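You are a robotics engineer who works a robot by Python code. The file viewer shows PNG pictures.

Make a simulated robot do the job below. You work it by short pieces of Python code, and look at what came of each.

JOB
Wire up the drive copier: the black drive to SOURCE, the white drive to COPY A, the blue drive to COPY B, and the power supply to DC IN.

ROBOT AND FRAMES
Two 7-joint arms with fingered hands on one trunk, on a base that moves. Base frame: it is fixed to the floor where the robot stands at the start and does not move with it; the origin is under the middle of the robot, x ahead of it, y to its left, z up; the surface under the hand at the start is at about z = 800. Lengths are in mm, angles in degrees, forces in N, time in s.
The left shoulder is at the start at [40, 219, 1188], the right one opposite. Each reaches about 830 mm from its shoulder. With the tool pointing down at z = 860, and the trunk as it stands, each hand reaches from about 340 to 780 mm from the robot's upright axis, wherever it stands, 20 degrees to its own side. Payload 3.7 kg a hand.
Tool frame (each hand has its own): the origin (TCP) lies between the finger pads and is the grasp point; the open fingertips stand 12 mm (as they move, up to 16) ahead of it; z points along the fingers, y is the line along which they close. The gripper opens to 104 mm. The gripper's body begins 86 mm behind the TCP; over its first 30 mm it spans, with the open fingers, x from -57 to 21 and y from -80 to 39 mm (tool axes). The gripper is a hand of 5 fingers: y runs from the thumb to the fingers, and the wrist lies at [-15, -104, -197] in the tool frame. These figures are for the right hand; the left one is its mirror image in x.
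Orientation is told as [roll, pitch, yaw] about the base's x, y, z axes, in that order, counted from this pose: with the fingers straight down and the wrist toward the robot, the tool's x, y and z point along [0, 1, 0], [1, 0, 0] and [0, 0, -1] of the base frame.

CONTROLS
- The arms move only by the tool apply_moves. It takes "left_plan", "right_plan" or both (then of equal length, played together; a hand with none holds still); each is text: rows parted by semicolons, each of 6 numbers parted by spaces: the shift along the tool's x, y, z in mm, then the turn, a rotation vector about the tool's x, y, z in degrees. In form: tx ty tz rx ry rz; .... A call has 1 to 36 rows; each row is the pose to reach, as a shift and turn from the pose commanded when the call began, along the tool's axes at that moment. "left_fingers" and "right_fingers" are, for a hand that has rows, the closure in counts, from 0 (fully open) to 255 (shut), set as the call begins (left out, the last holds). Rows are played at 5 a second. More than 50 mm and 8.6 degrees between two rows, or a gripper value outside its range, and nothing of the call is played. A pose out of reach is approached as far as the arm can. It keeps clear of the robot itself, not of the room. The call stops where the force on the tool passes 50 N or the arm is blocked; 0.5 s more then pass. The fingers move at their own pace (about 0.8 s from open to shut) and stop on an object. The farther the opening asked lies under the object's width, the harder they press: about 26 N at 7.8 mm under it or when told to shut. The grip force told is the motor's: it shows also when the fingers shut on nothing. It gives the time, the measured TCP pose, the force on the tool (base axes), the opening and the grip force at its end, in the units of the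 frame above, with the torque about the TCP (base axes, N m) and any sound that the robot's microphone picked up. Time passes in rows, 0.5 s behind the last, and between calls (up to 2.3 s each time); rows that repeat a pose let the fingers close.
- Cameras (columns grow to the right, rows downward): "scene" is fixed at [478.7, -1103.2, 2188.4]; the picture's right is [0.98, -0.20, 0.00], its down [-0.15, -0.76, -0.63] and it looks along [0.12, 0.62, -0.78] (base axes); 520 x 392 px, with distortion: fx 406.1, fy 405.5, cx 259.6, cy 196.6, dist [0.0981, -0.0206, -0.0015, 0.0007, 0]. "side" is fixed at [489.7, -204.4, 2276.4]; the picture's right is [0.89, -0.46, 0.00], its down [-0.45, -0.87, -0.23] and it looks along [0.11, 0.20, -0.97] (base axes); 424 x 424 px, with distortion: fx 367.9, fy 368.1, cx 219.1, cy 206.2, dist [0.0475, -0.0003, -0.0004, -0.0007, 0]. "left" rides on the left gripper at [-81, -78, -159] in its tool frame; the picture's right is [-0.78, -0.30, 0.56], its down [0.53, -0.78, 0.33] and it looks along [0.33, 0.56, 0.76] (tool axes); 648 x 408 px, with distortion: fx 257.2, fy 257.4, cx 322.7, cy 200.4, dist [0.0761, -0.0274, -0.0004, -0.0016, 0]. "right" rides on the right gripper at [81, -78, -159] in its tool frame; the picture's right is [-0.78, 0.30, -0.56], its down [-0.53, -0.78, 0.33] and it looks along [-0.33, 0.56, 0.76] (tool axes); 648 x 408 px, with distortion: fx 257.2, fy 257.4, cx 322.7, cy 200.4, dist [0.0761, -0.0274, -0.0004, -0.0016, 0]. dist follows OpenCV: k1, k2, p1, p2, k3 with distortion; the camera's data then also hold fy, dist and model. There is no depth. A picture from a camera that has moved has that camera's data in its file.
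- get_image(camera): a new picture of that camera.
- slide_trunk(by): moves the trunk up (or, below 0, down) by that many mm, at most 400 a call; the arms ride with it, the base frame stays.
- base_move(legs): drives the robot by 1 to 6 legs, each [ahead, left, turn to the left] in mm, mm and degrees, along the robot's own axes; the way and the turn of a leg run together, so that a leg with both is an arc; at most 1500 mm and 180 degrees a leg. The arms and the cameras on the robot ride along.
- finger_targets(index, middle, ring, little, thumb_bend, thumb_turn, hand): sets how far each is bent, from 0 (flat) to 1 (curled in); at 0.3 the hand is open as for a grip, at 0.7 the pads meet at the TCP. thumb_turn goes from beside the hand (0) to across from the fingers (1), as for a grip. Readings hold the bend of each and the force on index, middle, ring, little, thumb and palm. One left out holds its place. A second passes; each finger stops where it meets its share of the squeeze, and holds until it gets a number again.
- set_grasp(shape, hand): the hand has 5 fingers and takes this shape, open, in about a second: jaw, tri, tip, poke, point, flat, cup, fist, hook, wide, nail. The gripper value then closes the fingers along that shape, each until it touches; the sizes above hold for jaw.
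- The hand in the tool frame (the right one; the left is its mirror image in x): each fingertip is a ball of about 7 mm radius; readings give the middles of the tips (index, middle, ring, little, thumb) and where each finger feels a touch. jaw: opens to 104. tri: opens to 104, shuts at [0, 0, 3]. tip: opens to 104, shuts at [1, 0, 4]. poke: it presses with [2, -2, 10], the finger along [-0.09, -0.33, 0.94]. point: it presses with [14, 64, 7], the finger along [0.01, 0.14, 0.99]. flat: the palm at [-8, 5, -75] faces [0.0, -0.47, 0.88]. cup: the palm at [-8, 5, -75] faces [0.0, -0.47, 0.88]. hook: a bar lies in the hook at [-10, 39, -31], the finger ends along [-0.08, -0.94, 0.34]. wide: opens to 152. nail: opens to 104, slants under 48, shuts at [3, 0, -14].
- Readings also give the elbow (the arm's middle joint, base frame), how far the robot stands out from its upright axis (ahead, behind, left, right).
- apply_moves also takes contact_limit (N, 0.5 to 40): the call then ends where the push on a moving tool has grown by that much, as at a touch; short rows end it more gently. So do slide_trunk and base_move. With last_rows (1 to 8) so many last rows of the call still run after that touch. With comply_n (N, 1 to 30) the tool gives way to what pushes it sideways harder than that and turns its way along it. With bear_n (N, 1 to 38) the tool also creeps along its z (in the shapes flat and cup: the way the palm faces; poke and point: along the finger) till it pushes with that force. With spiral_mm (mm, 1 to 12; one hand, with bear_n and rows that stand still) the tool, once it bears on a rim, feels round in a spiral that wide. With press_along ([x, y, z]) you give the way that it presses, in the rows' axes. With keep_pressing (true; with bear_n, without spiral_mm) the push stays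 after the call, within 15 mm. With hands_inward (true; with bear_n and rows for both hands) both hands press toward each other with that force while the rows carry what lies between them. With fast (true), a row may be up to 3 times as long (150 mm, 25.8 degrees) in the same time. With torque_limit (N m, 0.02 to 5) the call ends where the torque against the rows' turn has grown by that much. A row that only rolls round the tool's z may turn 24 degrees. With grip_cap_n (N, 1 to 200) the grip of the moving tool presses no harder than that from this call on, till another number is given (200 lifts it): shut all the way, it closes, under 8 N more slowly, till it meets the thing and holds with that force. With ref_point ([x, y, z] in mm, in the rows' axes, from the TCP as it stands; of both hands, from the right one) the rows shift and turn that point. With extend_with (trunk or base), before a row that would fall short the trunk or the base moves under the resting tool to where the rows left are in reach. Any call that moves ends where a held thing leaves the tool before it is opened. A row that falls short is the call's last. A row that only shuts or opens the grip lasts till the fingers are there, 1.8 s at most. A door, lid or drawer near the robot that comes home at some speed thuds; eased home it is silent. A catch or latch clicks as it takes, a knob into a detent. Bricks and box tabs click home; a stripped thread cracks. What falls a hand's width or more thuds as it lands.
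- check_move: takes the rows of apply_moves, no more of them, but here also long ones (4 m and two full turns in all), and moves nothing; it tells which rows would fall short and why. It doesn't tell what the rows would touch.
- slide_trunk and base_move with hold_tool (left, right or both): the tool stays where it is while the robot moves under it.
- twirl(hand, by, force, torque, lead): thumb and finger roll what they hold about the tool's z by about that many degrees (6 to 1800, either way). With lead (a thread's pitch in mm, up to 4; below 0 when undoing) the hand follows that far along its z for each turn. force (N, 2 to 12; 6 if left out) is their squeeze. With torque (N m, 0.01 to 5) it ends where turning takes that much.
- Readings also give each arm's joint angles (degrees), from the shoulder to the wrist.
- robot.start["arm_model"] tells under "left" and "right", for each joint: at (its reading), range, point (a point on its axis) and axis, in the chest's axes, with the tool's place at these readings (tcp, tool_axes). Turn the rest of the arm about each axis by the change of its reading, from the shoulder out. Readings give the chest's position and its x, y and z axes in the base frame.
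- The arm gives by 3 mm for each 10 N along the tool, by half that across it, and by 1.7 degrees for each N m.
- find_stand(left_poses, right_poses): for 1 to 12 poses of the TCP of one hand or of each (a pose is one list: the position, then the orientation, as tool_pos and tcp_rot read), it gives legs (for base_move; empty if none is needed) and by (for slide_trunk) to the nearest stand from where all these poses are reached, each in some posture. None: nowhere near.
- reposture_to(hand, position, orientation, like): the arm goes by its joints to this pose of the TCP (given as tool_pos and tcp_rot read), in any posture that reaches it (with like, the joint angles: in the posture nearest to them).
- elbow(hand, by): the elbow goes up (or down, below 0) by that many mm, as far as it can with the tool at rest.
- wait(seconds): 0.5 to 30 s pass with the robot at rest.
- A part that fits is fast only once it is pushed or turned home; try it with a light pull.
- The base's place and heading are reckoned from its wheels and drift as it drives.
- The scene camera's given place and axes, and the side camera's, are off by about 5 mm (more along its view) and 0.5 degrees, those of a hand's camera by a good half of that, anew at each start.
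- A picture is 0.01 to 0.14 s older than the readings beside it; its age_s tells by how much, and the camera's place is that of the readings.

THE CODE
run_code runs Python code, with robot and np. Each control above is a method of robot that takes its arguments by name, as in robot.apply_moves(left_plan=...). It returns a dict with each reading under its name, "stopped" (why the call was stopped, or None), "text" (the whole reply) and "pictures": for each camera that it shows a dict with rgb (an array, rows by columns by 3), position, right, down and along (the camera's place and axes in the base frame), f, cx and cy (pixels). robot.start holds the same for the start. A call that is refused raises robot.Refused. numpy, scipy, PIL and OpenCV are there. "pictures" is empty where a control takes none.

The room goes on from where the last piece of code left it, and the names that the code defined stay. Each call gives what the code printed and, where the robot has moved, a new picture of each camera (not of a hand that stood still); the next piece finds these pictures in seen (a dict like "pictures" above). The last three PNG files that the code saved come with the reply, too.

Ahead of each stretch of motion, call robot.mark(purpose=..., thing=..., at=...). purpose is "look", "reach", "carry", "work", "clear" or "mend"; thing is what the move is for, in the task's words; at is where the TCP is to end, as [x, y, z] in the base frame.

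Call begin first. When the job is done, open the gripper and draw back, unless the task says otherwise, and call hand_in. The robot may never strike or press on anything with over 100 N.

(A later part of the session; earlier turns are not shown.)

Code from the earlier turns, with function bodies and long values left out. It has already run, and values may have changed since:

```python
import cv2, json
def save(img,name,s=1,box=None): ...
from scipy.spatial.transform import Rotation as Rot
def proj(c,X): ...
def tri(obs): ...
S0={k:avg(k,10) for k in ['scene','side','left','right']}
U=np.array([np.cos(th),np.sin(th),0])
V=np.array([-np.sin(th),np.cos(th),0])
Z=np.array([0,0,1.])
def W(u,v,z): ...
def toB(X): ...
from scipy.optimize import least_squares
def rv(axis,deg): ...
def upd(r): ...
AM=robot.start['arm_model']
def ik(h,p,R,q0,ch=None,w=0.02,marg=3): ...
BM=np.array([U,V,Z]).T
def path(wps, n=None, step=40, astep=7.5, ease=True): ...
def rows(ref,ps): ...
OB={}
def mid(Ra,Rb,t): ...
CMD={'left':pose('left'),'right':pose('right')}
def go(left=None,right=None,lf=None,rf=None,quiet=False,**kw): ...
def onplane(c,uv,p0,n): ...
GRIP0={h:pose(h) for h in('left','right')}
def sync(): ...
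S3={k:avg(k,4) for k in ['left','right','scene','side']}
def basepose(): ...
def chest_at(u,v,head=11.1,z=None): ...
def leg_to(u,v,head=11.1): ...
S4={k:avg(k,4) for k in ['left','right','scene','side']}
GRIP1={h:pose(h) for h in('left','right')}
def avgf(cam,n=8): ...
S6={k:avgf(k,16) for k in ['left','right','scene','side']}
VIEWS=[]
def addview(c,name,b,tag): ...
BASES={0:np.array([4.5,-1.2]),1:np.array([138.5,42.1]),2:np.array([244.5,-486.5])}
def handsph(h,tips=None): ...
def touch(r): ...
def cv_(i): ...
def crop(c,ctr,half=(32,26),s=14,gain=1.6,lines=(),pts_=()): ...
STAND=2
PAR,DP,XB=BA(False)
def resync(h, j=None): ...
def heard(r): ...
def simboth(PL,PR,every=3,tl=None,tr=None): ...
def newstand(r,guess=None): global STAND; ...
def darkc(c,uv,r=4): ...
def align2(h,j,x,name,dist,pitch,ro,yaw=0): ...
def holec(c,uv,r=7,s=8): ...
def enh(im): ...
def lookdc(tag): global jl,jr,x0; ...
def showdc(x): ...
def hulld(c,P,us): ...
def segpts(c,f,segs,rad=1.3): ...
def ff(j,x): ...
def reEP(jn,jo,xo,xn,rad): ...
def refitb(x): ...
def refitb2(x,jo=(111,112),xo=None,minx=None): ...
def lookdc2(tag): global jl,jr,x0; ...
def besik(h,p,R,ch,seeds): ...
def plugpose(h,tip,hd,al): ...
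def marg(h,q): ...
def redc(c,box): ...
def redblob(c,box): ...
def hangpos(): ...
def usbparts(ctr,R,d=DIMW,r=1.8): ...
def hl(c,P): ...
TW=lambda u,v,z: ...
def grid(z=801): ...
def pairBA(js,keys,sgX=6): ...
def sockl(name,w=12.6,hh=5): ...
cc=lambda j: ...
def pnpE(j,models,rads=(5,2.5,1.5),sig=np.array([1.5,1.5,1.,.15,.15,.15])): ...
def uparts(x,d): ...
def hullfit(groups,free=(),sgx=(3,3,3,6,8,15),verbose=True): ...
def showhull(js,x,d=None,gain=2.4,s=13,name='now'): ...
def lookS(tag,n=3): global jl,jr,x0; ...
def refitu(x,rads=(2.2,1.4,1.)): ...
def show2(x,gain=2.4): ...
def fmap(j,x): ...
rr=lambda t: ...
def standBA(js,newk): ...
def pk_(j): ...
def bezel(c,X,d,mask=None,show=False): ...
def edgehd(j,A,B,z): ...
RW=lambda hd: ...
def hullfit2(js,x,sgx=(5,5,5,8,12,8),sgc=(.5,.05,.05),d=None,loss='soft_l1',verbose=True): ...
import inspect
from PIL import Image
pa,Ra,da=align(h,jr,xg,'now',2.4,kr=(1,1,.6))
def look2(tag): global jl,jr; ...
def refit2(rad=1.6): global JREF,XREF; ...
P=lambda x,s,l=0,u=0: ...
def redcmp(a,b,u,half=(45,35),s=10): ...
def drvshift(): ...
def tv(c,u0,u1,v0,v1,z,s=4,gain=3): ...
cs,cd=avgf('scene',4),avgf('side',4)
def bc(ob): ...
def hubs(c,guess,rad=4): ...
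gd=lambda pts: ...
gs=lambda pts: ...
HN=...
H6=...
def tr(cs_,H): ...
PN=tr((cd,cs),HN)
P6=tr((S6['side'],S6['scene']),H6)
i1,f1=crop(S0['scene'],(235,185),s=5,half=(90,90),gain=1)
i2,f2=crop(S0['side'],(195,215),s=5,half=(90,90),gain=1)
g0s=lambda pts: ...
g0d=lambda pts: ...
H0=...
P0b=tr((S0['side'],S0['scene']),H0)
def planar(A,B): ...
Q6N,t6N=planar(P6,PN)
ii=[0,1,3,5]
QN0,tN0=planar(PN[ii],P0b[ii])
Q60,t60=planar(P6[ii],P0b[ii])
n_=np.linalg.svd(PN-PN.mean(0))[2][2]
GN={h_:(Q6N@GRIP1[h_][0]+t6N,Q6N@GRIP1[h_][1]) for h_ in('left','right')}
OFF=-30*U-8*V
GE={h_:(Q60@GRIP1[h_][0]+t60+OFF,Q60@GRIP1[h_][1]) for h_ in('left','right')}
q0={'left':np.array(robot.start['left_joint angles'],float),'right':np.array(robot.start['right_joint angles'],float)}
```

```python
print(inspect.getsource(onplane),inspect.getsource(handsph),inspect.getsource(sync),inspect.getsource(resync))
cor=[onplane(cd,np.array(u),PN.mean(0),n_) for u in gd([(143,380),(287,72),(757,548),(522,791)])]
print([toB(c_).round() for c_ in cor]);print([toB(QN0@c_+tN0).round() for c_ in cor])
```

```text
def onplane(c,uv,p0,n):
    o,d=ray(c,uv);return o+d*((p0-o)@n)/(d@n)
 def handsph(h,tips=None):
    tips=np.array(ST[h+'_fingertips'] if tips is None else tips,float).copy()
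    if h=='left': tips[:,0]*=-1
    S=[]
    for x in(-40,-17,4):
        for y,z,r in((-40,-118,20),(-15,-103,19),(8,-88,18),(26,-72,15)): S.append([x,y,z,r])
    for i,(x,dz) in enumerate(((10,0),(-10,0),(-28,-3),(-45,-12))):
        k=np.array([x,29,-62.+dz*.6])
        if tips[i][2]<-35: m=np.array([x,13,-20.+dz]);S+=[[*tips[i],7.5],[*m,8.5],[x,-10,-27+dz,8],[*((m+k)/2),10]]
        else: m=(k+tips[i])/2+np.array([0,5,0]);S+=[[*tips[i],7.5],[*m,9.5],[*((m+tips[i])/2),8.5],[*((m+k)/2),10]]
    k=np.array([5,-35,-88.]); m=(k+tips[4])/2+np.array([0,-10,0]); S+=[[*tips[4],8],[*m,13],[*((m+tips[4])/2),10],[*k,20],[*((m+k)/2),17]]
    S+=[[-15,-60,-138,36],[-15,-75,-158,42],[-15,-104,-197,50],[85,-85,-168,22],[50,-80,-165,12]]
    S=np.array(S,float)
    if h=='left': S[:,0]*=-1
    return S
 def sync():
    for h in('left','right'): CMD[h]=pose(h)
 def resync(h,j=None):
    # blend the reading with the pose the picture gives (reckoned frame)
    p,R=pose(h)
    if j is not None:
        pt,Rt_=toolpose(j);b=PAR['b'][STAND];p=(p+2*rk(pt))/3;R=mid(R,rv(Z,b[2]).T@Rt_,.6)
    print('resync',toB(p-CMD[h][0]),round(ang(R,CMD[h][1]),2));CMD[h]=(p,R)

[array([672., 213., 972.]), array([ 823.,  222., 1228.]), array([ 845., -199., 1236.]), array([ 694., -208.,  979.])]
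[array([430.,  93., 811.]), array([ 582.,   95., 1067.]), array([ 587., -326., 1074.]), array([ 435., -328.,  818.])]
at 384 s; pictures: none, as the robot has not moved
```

```python
cor=np.array(cor);ey=(cor[0]+cor[1]-cor[2]-cor[3]);ey/=np.linalg.norm(ey);ez=(cor[1]+cor[2]-cor[0]-cor[3]);ez-=ey*(ez@ey);ez/=np.linalg.norm(ez);ex=np.cross(ey,ez)
OB['board']=(cor.mean(0)+ex*3,np.array([ex,ey,ez]).T,np.array([3,211,150.]));BOARDN=OB['board']
print(toB(OB['foot'][0]),OB['foot'][2])
OB['foot']=(Q6N@OB['foot'][0]+t6N,Q6N@OB['foot'][1],OB['foot'][2]) if toB(OB['foot'][0])[1]<50 and abs((BM.T@OB['foot'][1])[1,0])<.02 else OB['foot']
GN['left']=(GN['left'][0]-ey*3,GN['left'][1]);GN['right']=(GN['right'][0]-ey*7,GN['right'][1])
for h_ in GN: print(h_,'edge distance',211-abs((GN[h_][0]-BOARDN[0])@ey),'off plane',(GN[h_][0]-BOARDN[0])@ex)
SU_,SV_=135,-50   # true stand
b0,hd0=basepose();ub,vb,_=toB(b0)
PRE={h_:(GN[h_][0]-GN[h_][1][:,2]*62,GN[h_][1]) for h_ in GN}
TR={}
for h_ in GN:
    u_,v_,z_=toB(PRE[h_][0]);TR[h_]=(W(ub+490,vb+(v_-SV_),z_-15),rv(Z,hd0-11.1)@PRE[h_][1]);print(h_,toB(TR[h_][0]))
p,R=CMD['right'];Rt2=TR['right'][1]
wr=[(p,R),(p-da*6+Z*3,R),(p-da*16+Z*12,R),(p-da*48+Z*58,R),(W(575,185,975),mid(R,Rt2,.33)),TR['right']]
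PRa=[(p-da*6+Z*3,R),(p-da*16+Z*12,R),(p-da*32+Z*33,R)];PRb=path([PRa[-1],(p-da*52+Z*62,mid(R,Rt2,.04)),(W(575,185,975),mid(R,Rt2,.33)),TR['right']])
PRr=PRa+PRb;n=len(PRr);pl,Rl_=CMD['left']
PLl=path([(pl,Rl_),(W(575,560,985),mid(Rl_,TR['left'][1],.3)),TR['left']],n=n);print(n)
simboth(PLl,PRr,every=2)
print(robot.check_move(left_plan=rows(CMD['left'],PLl),right_plan=rows(CMD['right'],PRr))['text'][:400])
```

```text
[783.   5. 970.] [ 94. 210.   2.]
left edge distance 30.391414029324153 off plane 0.279654379312583
right edge distance 31.93429235445913 off plane 1.7143217866069462
left [ 551.   607.2 1117.2]
right [ 551.   124.  1117.6]
18
r 0 [672. 199. 836.] [  49.   -1.  -49.   60.   -8. -101.  134.] err0 ('oldfan', np.float64(8.5), 21) other None
r 2 [646. 199. 866.] [  47.    2.  -49.   73.   -8. -110.  133.] err0 ('oldfan', np.float64(38.4), 21) other None
r 4 [615. 198. 911.] [  35.   -2.  -32.   93.  -23. -112.  114.] err0 ('board', np.float64(64.3), 15) other None
r 6 [585. 191. 952.] [  29.    3.  -26.  112.  -14. -111.  106.] err0 ('board', np.float64(81.6), 12) other None
r 8 [572. 181. 988.] [  26.    6.  -15.  122.    1. -108.   99.] err0 ('board', np.float64(91.8), 12) other None
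r 10 [ 566.  168. 1023.] [  25.    7.   -3.  126.   19. -104.   91.] err0 ('board', np.float64(104.8), 12) other None
r 12 [ 560.  155. 1056.] [  26.    8.    9.  123.   38. -101.   83.] err0 ('board', np.float64(121.4), 12) other None
r 14 [ 555.  141. 1086.] [  28.    8.   18.  117.   54. -101.   76.] err0 ('board', np.float64(132.6), 13) other None
r 16 [ 552.  128. 1111.] [  32.    8.   24.  109.   68. -102.   69.] err0 ('board', np.float64(137.6), 3) other None
r 17 [ 551.  124. 1118.] [  33.    8.   26.  106.   71. -103.   67.] err0 ('board', np.float64(136.7), 3) other None
l 0 [595. 538. 904.] [ 48.  54. -51.  93.  75. -56.  31.] err0 ('driver', np.float64(82.6), 12) other 194
l 2 [585. 548. 943.] [ 48.  59. -47.  94.  85. -57.  33.] err0 ('driver', np.float64(122.5), 12) other 216
l 4 [577. 558. 978.] [ 46.  62. -43.  95.  94. -57.  34.] err0 ('bkeypad', np.float64(141.3), 25) other 264
l 6 [ 570.  567. 1006.] [ 45.  65. -39.  95. 102. -57.  35.] err0 ('bkeypad', np.float64(155.9), 25) other 339
l 8 [ 565.  575. 1033.] [ 42.  68. -36.  94. 110. -56.  37.] err0 ('bkeypad', np.float64(171.6), 25) other 384
l 10 [ 560.  584. 1058.] [ 39.  70. -33.  94. 118. -55.  38.] err0 ('bkeypad', np.float64(187.5), 25) other 397
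l 12 [ 556.  591. 1081.] [ 36.  73. -30.  95. 126. -53.  40.] err0 ('bkeypad', np.float64(202.3), 27) other 399
l 14 [ 553.  599. 1100.] [ 31.  75. -27.  95. 134. -50.  40.] err0 ('bkeypad', np.float64(212.7), 27) other 401
l 16 [ 551.  606. 1114.] [ 26.  77. -24.  96. 142. -47.  41.] err0 ('bkeypad', np.float64(218.2), 3) other 402
l 17 [ 551.  607. 1117.] [ 25.  77. -23.  96. 144. -46.  40.] err0 ('bkeypad', np.float64(219.0), 3) other 403
every row is in reach
left fingertips at the last pose, as now bent (base frame): [[438.0, 720.0, 1110.0], [406.0, 747.0, 1111.0], [394.0, 752.0, 1096.0], [387.0, 758.0, 1087.0], [402.0, 713.0, 1127.0]]
right fingertips at the last pose, as now bent (base frame): [[541.0, 218.0, 1111.0], [522.0, 179.0, 1112.0], [516.0, 168.0, 1098.0], [511.0, 161.0, 1089.0], [504.0, 208.0, 1129.0]]
at 384 s; pictures: scene, side
```

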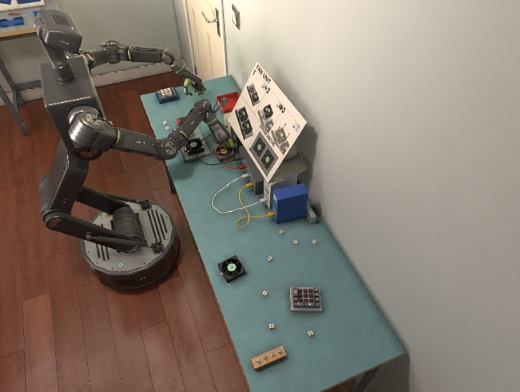

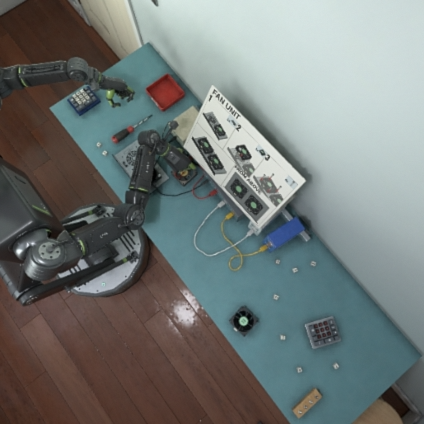

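```python
robot.mark(purpose='clear',thing='red plug in the black drive',at=[float(v) for v in TR['right'][0]])
r=go(left=PLl,right=PRr)
print(heard(r))
```

```text
t 388.3 stopped: None
  left uvz [ 550.8  607.7 1115.3] {'tcp_rot': [-90.1, 24.7, 12.9], 'contact_force': [1.2, -0.2, -0.1], 'torque': [0.02, 0.01, 0.01], 'finger_gap': 26.5, 'finger_force': 0.0, 'finger forces': [0.1, 0.0, 0.1, 0.1, 0.0, 0.0], 'joint angles': [24.4, 78.1, -22.8, 95.8, 146.0, -46.3, 39.0]}
  right uvz [ 552.1  123.5 1119.2] {'tcp_rot': [90.0, 24.8, 14.0], 'contact_force': [-0.4, 0.5, 1.1], 'torque': [-0.02, 0.02, -0.02], 'finger_gap': 26.1, 'finger_force': 0.2, 'finger forces': [0.1, 0.0, 0.0, 0.0, 0.1, 0.0], 'joint angles': [28.1, 21.7, 14.7, 106.0, 82.2, -87.6, 71.4]}
   ["left joints allow a turn about the tool's z of: [130.0, -100.0]", "right joints allow a turn about the tool's z of: [120.0, -140.0]"]
[]
at 388 s; pictures: scene, right, left, side
```

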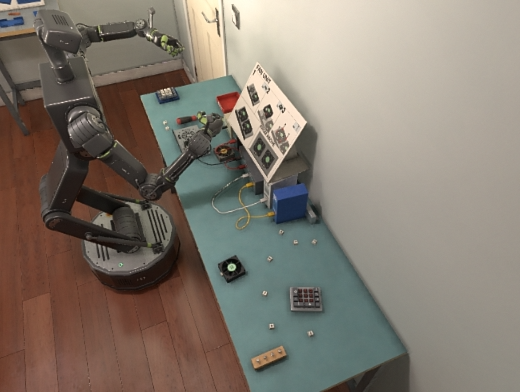

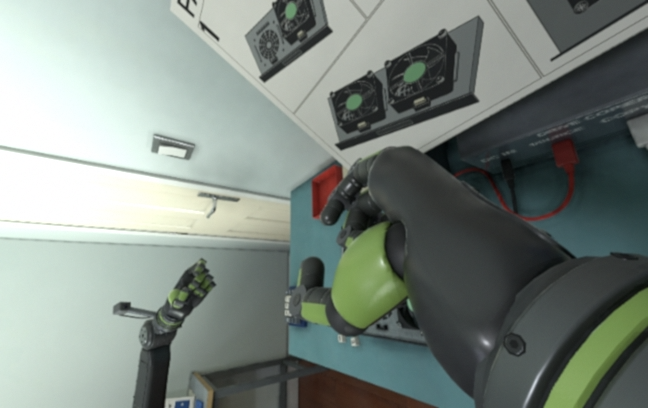

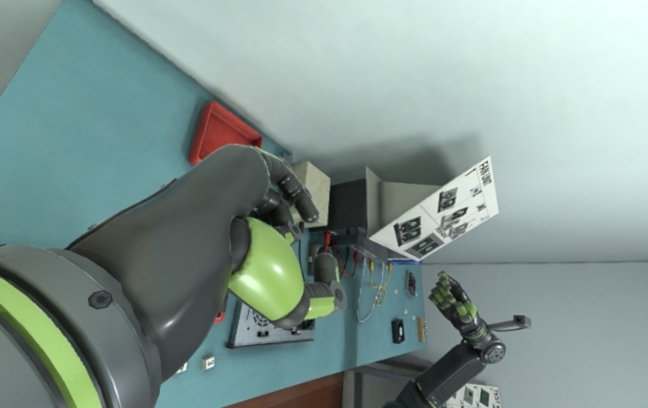

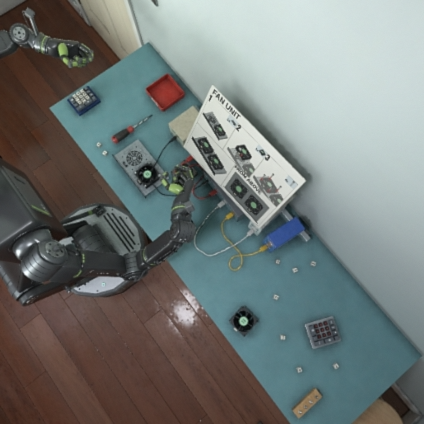

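```python
leg=leg_to(125,-55);print(leg)
robot.mark(purpose='reach',thing='instruction board (to put it back)',at=[float(v) for v in GN['right'][0]])
r=robot.base_move(legs=[leg]);newstand(r,[8,-1,-.1])
for h_ in('left','right'): r=upd(robot.set_grasp(shape='jaw',hand=h_))
sync();print(r['left_finger_gap'],r['right_finger_gap'])
cs,cd=avgf('scene',3),avgf('side',3);cl,cr=avgf('left',2),avgf('right',2)
Image.fromarray(np.hstack([cl['rgb'],cr['rgb']]).astype(np.uint8)).save('a.png')
```

```text
[66.53145431429577, -360.7306172786211, 0.40000000000000036]
stand 11 [126.1 -49.6   0. ] [133.3, -24.4, 11.1] None []
96.4 92.6
at 401 s; pictures: scene, right, left, side, a.png
```

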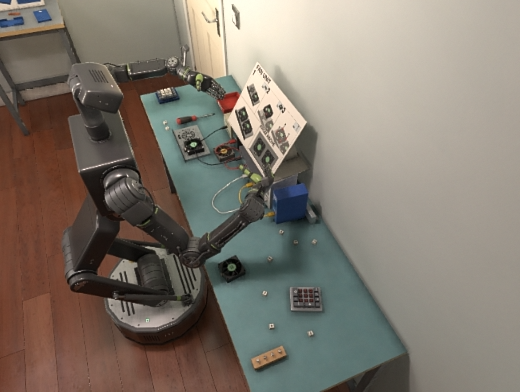

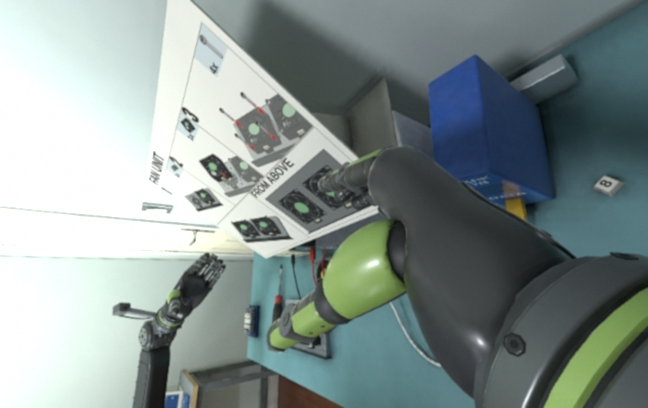

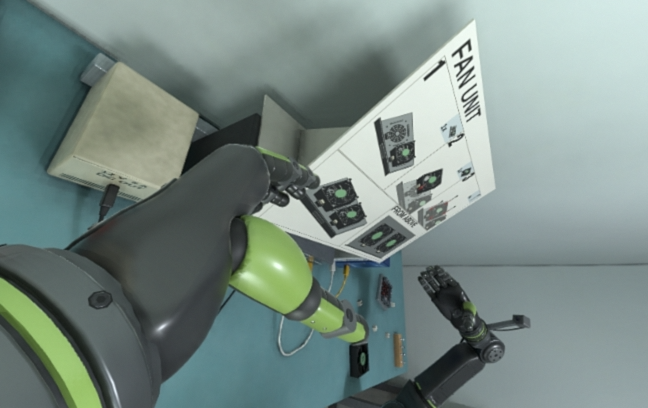

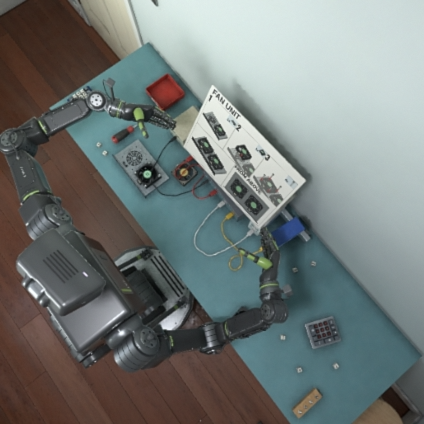

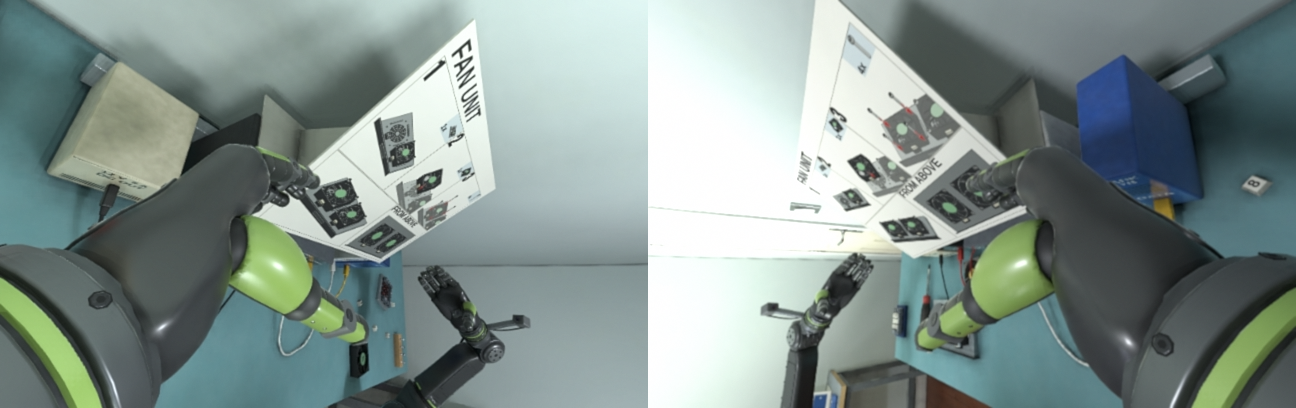

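```python
cl,cr=seen['left'],seen['right']
Hl=hubs(cl,[(402,153),(339,193),(352,215),(425,180),(377,236)],5);Hr=hubs(cr,[(203,199),(250,229),(266,230),(214,167),(302,208)],5)
PH=tr((cl,cr),(Hl,Hr));print(np.array([toB(p_) for p_ in PH]))
QH,tH=planar(PN[:5],PH)
for c_,H_ in((cl,Hl),(cr,Hr)): print((proj(c_,PN[:5]@QH.T+tH)-H_).round(1).tolist())
CH=cor@QH.T+tH;L=[(CH[i],CH[(i+1)%4],(255,0,0)) for i in range(4)]
ims=[]
for c_ in(cl,cr):
    c_=dict(c_);c_['f32']=c_['rgb'].astype(np.float32);ims.append(crop(c_,(330,150) if len(ims)==0 else (300,150),s=2,half=(220,150),gain=1,lines=L)[0])
Image.fromarray(np.hstack(ims)).save('a.png')
im=tv(cd,380,740,-380,260,803,2,1.1)
for (du,dv),col in(((0,0),(255,255,0)),((-30,-8),(255,0,0))):
    cv2.rectangle(im,(int((260-94-dv)*2),int((740-622-du)*2)),(int((260+327-dv)*2),int((740-433-du)*2)),col,1)
Image.fromarray(im).save('b.png')
save(cs['rgb'].astype(np.uint8),'c.png',7,box=(170,120,320,250))
```

```text
[[ 768.6  130.7 1144.4]
 [ 718.7  147.5 1059.3]
 [ 713.1   83.6 1041.7]
 [ 781.    19.4 1152.3]
 [ 715.1  -45.6 1029.1]]
turn 0.82 shift [-2.9  9.4  5.9] res [2.7 1.7 1.3 0.8 3.9]
[[-0.4, -1.8], [-1.1, 0.2], [0.4, 0.6], [0.9, -1.0], [1.5, 1.1]]
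[[2.2, 0.7], [0.8, 0.2], [-0.2, -0.3], [1.7, 0.7], [-2.2, -0.8]]
at 401 s; pictures: a.png, b.png, c.png
```

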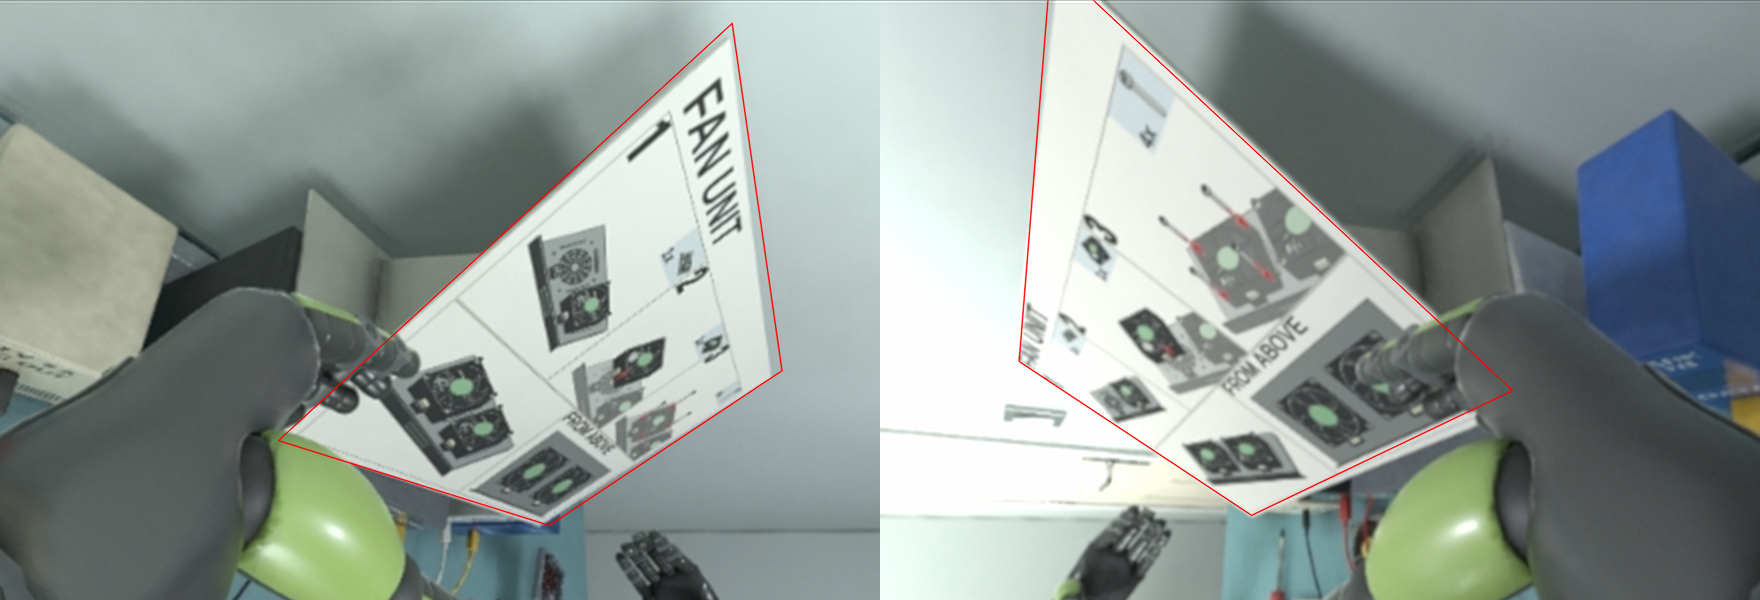

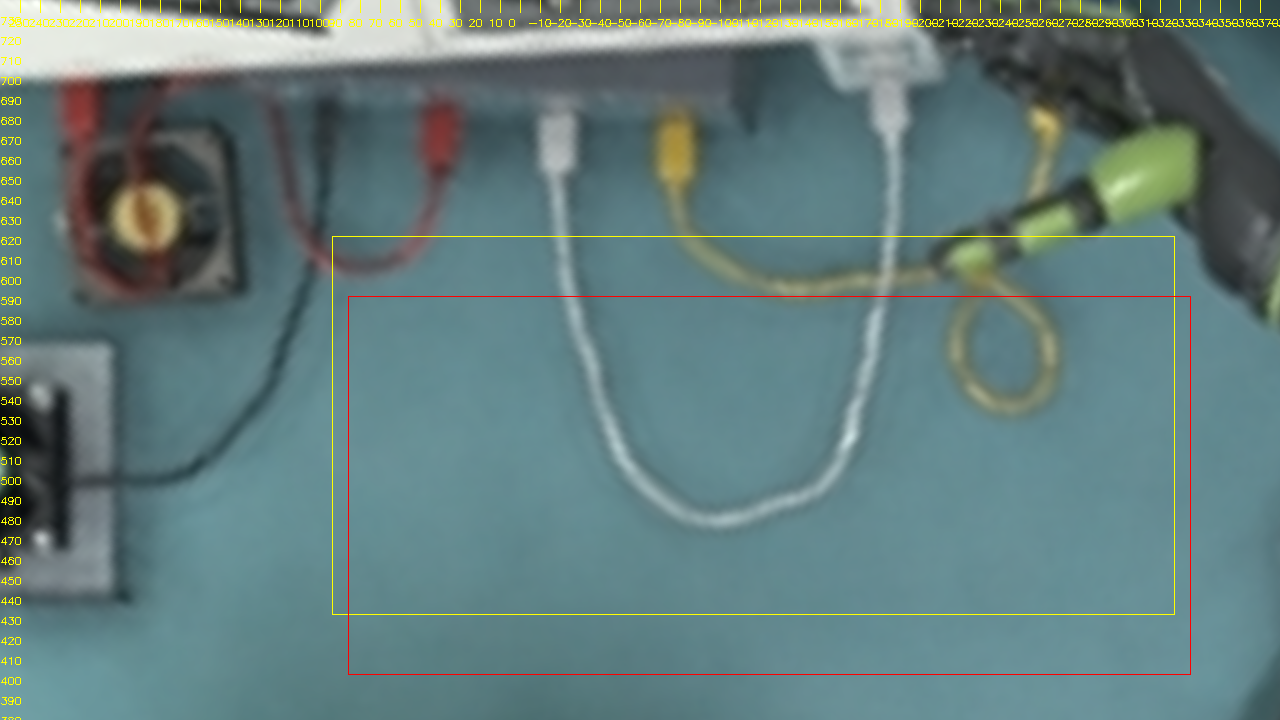

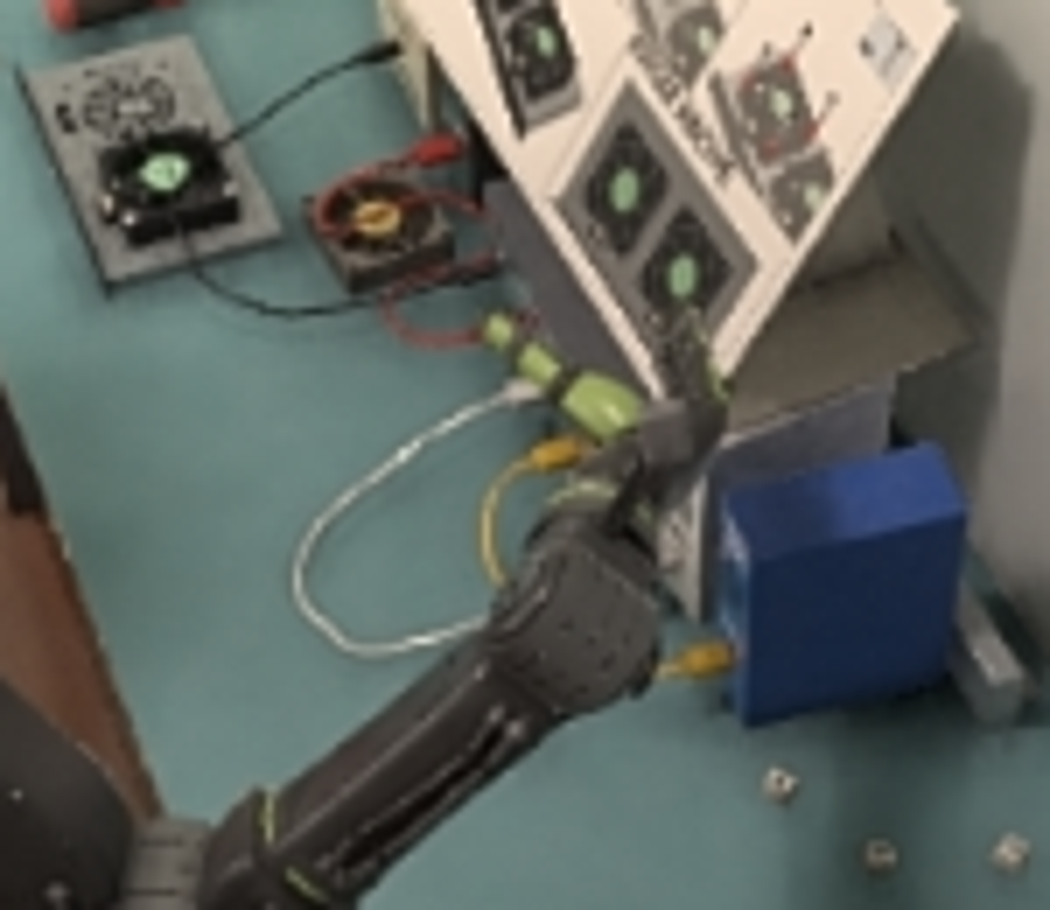

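```python
jl=len(VIEWS);addview(avgf('left',2),'left',STAND,'bdL');jr=len(VIEWS);addview(avgf('right',2),'right',STAND,'bdR')
PAR['b'][STAND]=np.zeros(3);DP[jl]=np.zeros(6);DP[jr]=np.zeros(6)
cl2,cr2=cv_(jl),cv_(jr)
def f(q):
    Q=Rot.from_rotvec(q[3:6],degrees=True).as_matrix();m=PN.mean(0);Y=(PN[:5]-m)@Q.T+m+q[:3]
    return np.r_[(proj(cl2,Y)-Hl).ravel(),(proj(cr2,Y)-Hr).ravel(),q[3:5]/1.]
s=least_squares(f,np.zeros(6));q=s.x;print(BM.T@q[:3],q[3:],s.fun.round(1))
QH=rv(Z,q[5]);tH=PN.mean(0)+q[:3]-QH@PN.mean(0)
CH=cor@QH.T+tH;L=[(CH[i],CH[(i+1)%4],(255,0,0)) for i in range(4)]
Image.fromarray(np.hstack([crop(cl2,(330,150),s=2,half=(220,150),gain=1,lines=L)[0],crop(cr2,(300,150),s=2,half=(220,150),gain=1,lines=L)[0]])).save('a.png')
print([toB(c_).round() for c_ in CH])
```

```text
[-5.6  0.7  2.2] [ 0.7 -0.4  0.4] [-0.4  0.3 -0.6  0.2  0.1  0.2 -0.3  0.7  0.   0.6 -0.  -0.1 -0.4 -0.3 -0.7 -0.5  0.4 -0.4 -0.9 -0.7  0.7 -0.4]
[array([665., 213., 974.]), array([ 816.,  223., 1230.]), array([ 841., -198., 1238.]), array([ 690., -207.,  981.])]
at 405 s; pictures: a.png
```

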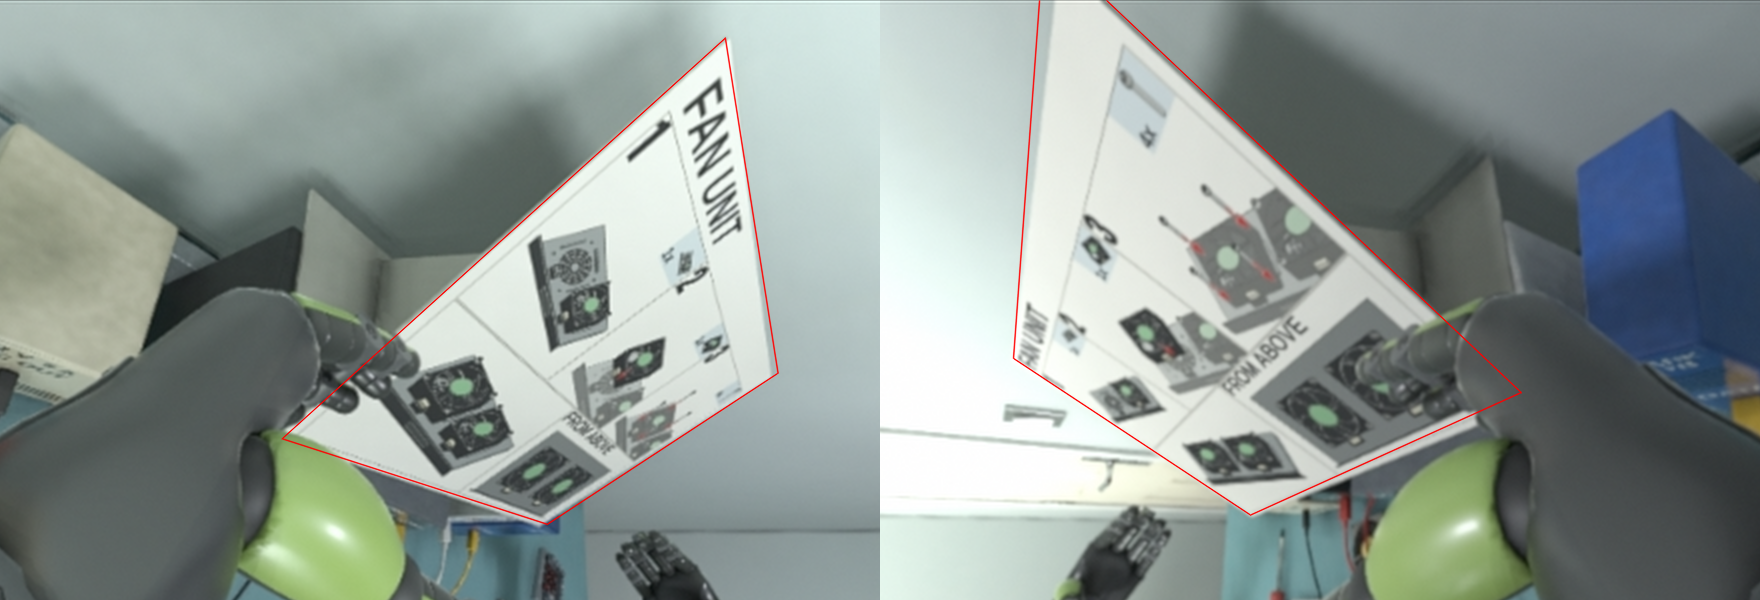

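```python
tH2=tH.copy();tH2[2]=0
GR={h_:(QH@GN[h_][0]+tH2,QH@GN[h_][1]) for h_ in GN}
OB['board']=(QH@BOARDN[0]+tH2,QH@BOARDN[1],BOARDN[2])
tj=np.array([[6,37,4],[-11,37,4],[-28,38,0],[-43,37,-16],[0,-38,2.]]);tjl=tj*[-1,1,1]
PP={}
for h_ in GR:
    g,Rg_=GR[h_];z_=Rg_[:,2];y_=Rg_[:,1];p,R=CMD[h_];print(h_,toB(p).round(),toB(g).round())
    pre=g-z_*62
    PP[h_]=path([(p,R),(pre-QH@Q6N@U*70-Z*4,Rg_),(pre-QH@Q6N@U*14+z_*2,Rg_),(g-z_*42,Rg_),(g,Rg_)],n=10)
    print(np.array([Rg_.T@(p_-g) for p_,_ in PP[h_]]).round())
simboth(PP['left'],PP['right'],every=1,tl=tjl,tr=tj)
```

```text
left [ 614.  257. 1116.] [ 765.  190. 1132.]
[[  69. -117.  -71.]
 [  56.  -99.  -67.]
 [  44.  -80.  -64.]
 [  32.  -61.  -62.]
 [  21.  -41.  -61.]
 [  10.  -21.  -61.]
 [   2.   -4.  -52.]
 [  -1.    2.  -32.]
 [  -1.    2.  -13.]
 [   0.    0.    0.]]
right [ 621. -230. 1120.] [ 784. -169. 1132.]
[[ -74. -133.  -54.]
 [ -61. -112.  -57.]
 [ -49.  -91.  -60.]
 [ -37.  -70.  -61.]
 [ -25.  -48.  -63.]
 [ -12.  -25.  -63.]
 [  -4.   -8.  -56.]
 [   1.    2.  -34.]
 [   1.    3.  -13.]
 [  -0.    0.    0.]]
r 0 [ 636. -232. 1121.] [ 31.  22.  14. 101.  82. -87.  69.] err0 ('board', np.float64(74.6), 20) other None
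r 1 [ 660. -234. 1124.] [ 35.  22.  12.  95.  81. -87.  67.] err0 ('board', np.float64(57.0), 20) other None
r 2 [ 684. -235. 1126.] [ 39.  21.  10.  89.  80. -86.  64.] err0 ('board', np.float64(40.7), 20) other None
r 3 [ 708. -235. 1128.] [ 43.  21.   8.  83.  79. -85.  62.] err0 ('board', np.float64(26.4), 16) other None
r 4 [ 734. -235. 1130.] [ 48.  20.   7.  75.  78. -84.  58.] err0 ('board', np.float64(19.1), 16) other None
r 5 [ 760. -234. 1132.] [ 53.  19.   5.  66.  77. -83.  54.] err0 ('board', np.float64(21.9), 12) other None
r 6 [ 779. -225. 1133.] [ 56.  18.   4.  60.  76. -82.  52.] err0 ('board', np.float64(26.5), 12) other None
r 7 [ 788. -203. 1132.] [ 57.  16.   2.  59.  75. -80.  52.] err0 ('board', np.float64(23.4), 28) other None
r 8 [ 788. -182. 1132.] [ 56.  14.   1.  61.  73. -78.  54.] err0 ('board', np.float64(22.4), 28) other None
r 9 [ 784. -169. 1132.] [ 55.  13.   1.  64.  73. -78.  56.] err0 ('board', np.float64(24.0), 15) other None
l 0 [ 627.  254. 1119.] [ 30.  74. -26.  93. 141. -48.  43.] err0 ('board', np.float64(70.5), 20) other 415
l 1 [ 649.  252. 1123.] [ 37.  70. -29.  89. 136. -50.  46.] err0 ('board', np.float64(54.1), 16) other 413
l 2 [ 671.  250. 1126.] [ 43.  66. -32.  84. 132. -52.  48.] err0 ('board', np.float64(38.4), 16) other 410
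l 3 [ 693.  248. 1128.] [ 48.  62. -34.  79. 129. -55.  49.] err0 ('board', np.float64(25.0), 16) other 407
l 4 [ 716.  249. 1130.] [ 53.  57. -35.  73. 127. -57.  48.] err0 ('board', np.float64(19.8), 12) other 403
l 5 [ 739.  250. 1132.] [ 57.  53. -37.  65. 125. -60.  46.] err0 ('board', np.float64(22.8), 12) other 399
l 6 [ 758.  242. 1132.] [ 61.  49. -38.  60. 123. -61.  45.] err0 ('board', np.float64(26.7), 12) other 395
l 7 [ 765.  222. 1132.] [ 61.  48. -39.  61. 122. -59.  47.] err0 ('board', np.float64(24.9), 28) other 391
l 8 [ 766.  203. 1132.] [ 61.  47. -40.  64. 121. -56.  49.] err0 ('board', np.float64(24.6), 28) other 362
l 9 [ 765.  190. 1132.] [ 61.  47. -41.  67. 120. -54.  51.] err0 ('board', np.float64(23.2), 15) other 337
at 405 s; pictures: none, as the robot has not moved
```

```python
robot.mark(purpose='reach',thing='instruction board (to put it back)',at=[float(v) for v in GR['right'][0]])
r=go(left=PP['left'],right=PP['right'],lf=110,rf=110);print(heard(r),touch(r))
```

```text
t 408.1 stopped: None
  left uvz [ 765.6  187.8 1132.1] {'tcp_rot': [-89.9, 24.7, 14.0], 'contact_force': [0.0, -0.1, 0.4], 'torque': [0.0, -0.01, -0.03], 'finger_gap': 58.5, 'finger_force': 0.0, 'finger forces': [0.1, 0.0, 0.1, 0.0, 0.0, 0.1], 'joint angles': [60.0, 47.6, -39.8, 68.1, 118.9, -54.2, 52.2]}
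  right uvz [ 782.3 -169.3 1131. ] {'tcp_rot': [89.8, 24.6, 14.0], 'contact_force': [0.5, -0.6, -0.6], 'torque': [0.02, 0.01, 0.0], 'finger_gap': 58.0, 'finger_force': 0.1, 'finger forces': [0.0, 0.0, 0.0, 0.1, 0.0, 0.0], 'joint angles': [54.1, 13.6, 0.3, 66.8, 73.0, -77.2, 57.3]}
   ["left joints allow a turn about the tool's z of: [80.0, -60.0]", "right joints allow a turn about the tool's z of: [60.0, -80.0]"]
[] []
at 408 s; pictures: scene, right, left, side
```

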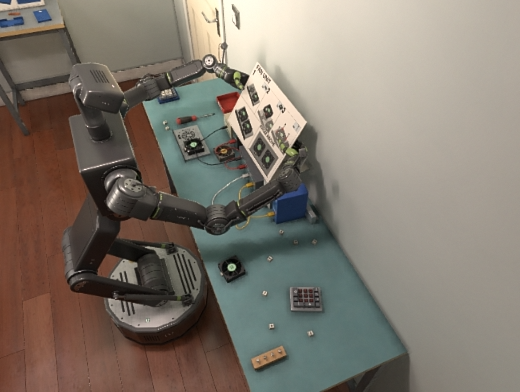

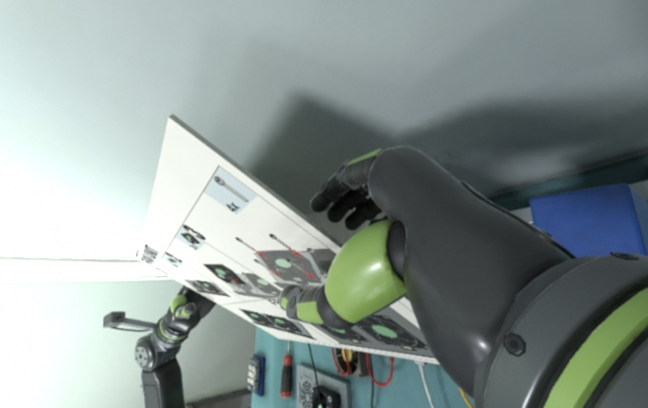

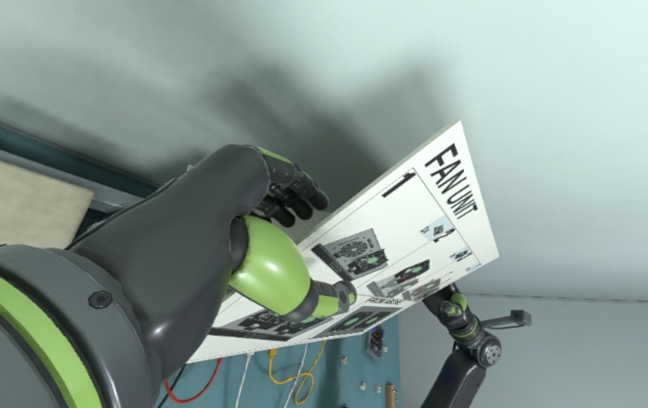

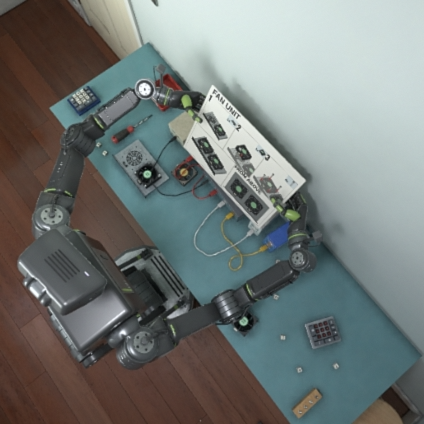

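```python
PPl=[GR['left']]*3;PPr=[GR['right']]*3
r=go(left=PPl,right=PPr,lf=255,rf=255);print(heard(r),touch(r))
if not r['stopped'] and min(r['left_finger_force'],r['right_finger_force'])>10:
    robot.mark(purpose='carry',thing='instruction board back to its place',at=[float(v) for v in GR['right'][0]+Z*25])
    r=go(**{h_:[(GR[h_][0]+Z*z_-U*u_,GR[h_][1]) for z_,u_ in((6,0),(16,2),(26,8))] for h_ in GR});print(heard(r),touch(r))
```

```text
t 411.4 stopped: None
  left uvz [ 764.7  186.9 1133. ] {'tcp_rot': [-90.0, 24.6, 14.1], 'contact_force': [0.5, -1.1, 3.0], 'torque': [0.01, -0.07, 0.02], 'finger_gap': 0.7, 'finger_force': 25.9, 'finger forces': [13.0, 3.2, 3.8, 0.0, 21.1, 0.1], 'joint angles': [60.0, 47.5, -39.7, 68.1, 118.9, -54.0, 52.2]}
  right uvz [ 782.  -170.  1132.3] {'tcp_rot': [89.7, 24.4, 14.1], 'contact_force': [-1.0, -0.4, 0.1], 'torque': [0.0, -0.05, 0.02], 'finger_gap': 0.0, 'finger_force': 26.1, 'finger forces': [15.3, 3.8, 4.3, 0.0, 24.9, 0.1], 'joint angles': [54.1, 13.6, 0.3, 66.7, 73.1, -77.1, 57.1]}
   ["left joints allow a turn about the tool's z of: [80.0, -60.0]", "right joints allow a turn about the tool's z of: [60.0, -80.0]"]
[] ['left_touch: [[-6.0, -0.6, 3.5], [10.9, -2.6, 0.9], [28.1, -4.7, -0.2], -, [0.4, -4.3, 2.1]]', 'right_touch: [[5.8, 0.7, 4.3], [-9.9, -2.8, 2.5], [-26.2, -3.2, 0.6], -, [0.4, -3.0, 2.5]]']
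t 412.5 stopped: None
  left uvz [ 756.1  188.7 1157.9] {'tcp_rot': [-89.9, 24.7, 14.2], 'contact_force': [0.9, -1.2, -1.5], 'torque': [-0.05, -0.04, 0.01], 'finger_gap': 0.0, 'finger_force': 26.0, 'finger forces': [13.7, 4.6, 3.4, 0.1, 21.0, 0.1], 'joint angles': [61.6, 49.5, -39.7, 71.3, 117.9, -54.5, 56.5]}
  right uvz [ 777.  -168.6 1156.7] {'tcp_rot': [89.8, 24.5, 13.9], 'contact_force': [-0.5, 1.0, -2.4], 'torque': [-0.04, 0.0, -0.05], 'finger_gap': 0.0, 'finger_force': 25.8, 'finger forces': [17.3, 3.8, 3.4, 0.1, 23.9, 0.0], 'joint angles': [55.4, 14.1, 0.0, 69.8, 72.5, -78.7, 61.5]}
   ["left joints allow a turn about the tool's z of: [90.0, -60.0]", "right joints allow a turn about the tool's z of: [60.0, -80.0]"]
[] ['left_touch: [[-6.1, -0.6, 3.9], [9.9, -2.1, 1.7], [26.9, -4.1, 0.2], -, [-0.5, -4.2, 2.2]]', 'right_touch: [[7.0, 1.1, 5.4], [-10.1, -2.0, 0.5], [-26.5, -3.9, -0.2], -, [0.5, -3.2, 2.5]]']
at 412 s; pictures: scene, right, left, side
```

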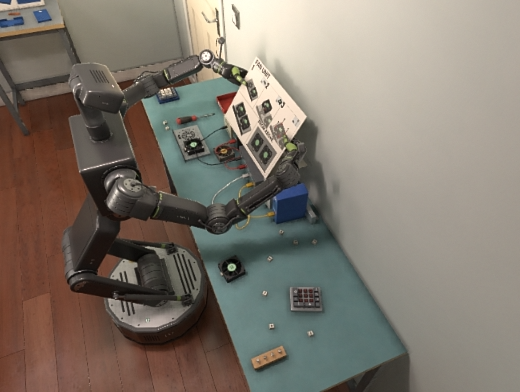

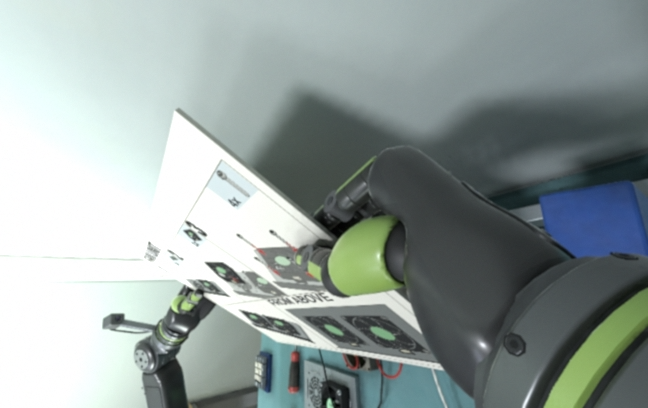

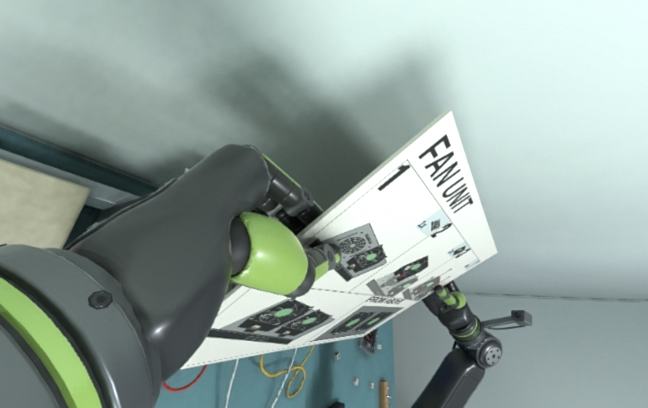

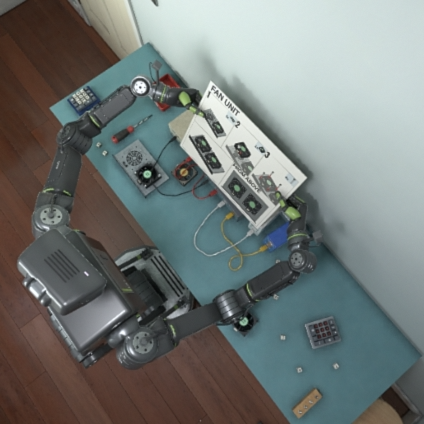

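```python
cs,cd=avgf('scene',3),avgf('side',3)
def boardpose(Pg,cams=None,rad=(4,4)):
    cams=cams or (cd,cs);H=[hubs(c_,proj(c_,Pg),r_) for c_,r_ in zip(cams,rad)];Y=tr(cams,H)
    a,b=PN.mean(0),Y.mean(0);Q=Rot.align_vectors(Y-b,PN-a)[0].as_matrix()
    print('rot (u,v,z)',BM.T@Rot.from_matrix(Q).as_rotvec(degrees=True),'shift',BM.T@(b-a),'res',np.linalg.norm((PN-a)@Q.T+b-Y,axis=1).round(1));return Q,b-Q@a,Y
Ql,tl_,Yl=boardpose(PN+Z*26-U*8)
print([toB(Ql@c_+tl_).round() for c_ in cor]);print(toB(OB['blue'][0]),OB['blue'][2],toB(OB['white'][0]),OB['white'][2],toB(OB['black'][0]),OB['black'][2])
```

```text
rot (u,v,z) [-0.4  2.3  0.3] shift [-7.7  0.9 26.7] res [0.5 0.5 0.7 0.8 0.4 0.4]
[array([ 659.,  213., 1000.]), array([ 820.,  224., 1250.]), array([ 846., -196., 1260.]), array([ 684., -208., 1009.])]
[ 753. -268.  885.] [63. 27. 83.] [ 761. -170.  885.] [63. 27. 83.] [761.5 199.  884.5] [63.5 29.  82.5]
at 412 s; pictures: none, as the robot has not moved
```

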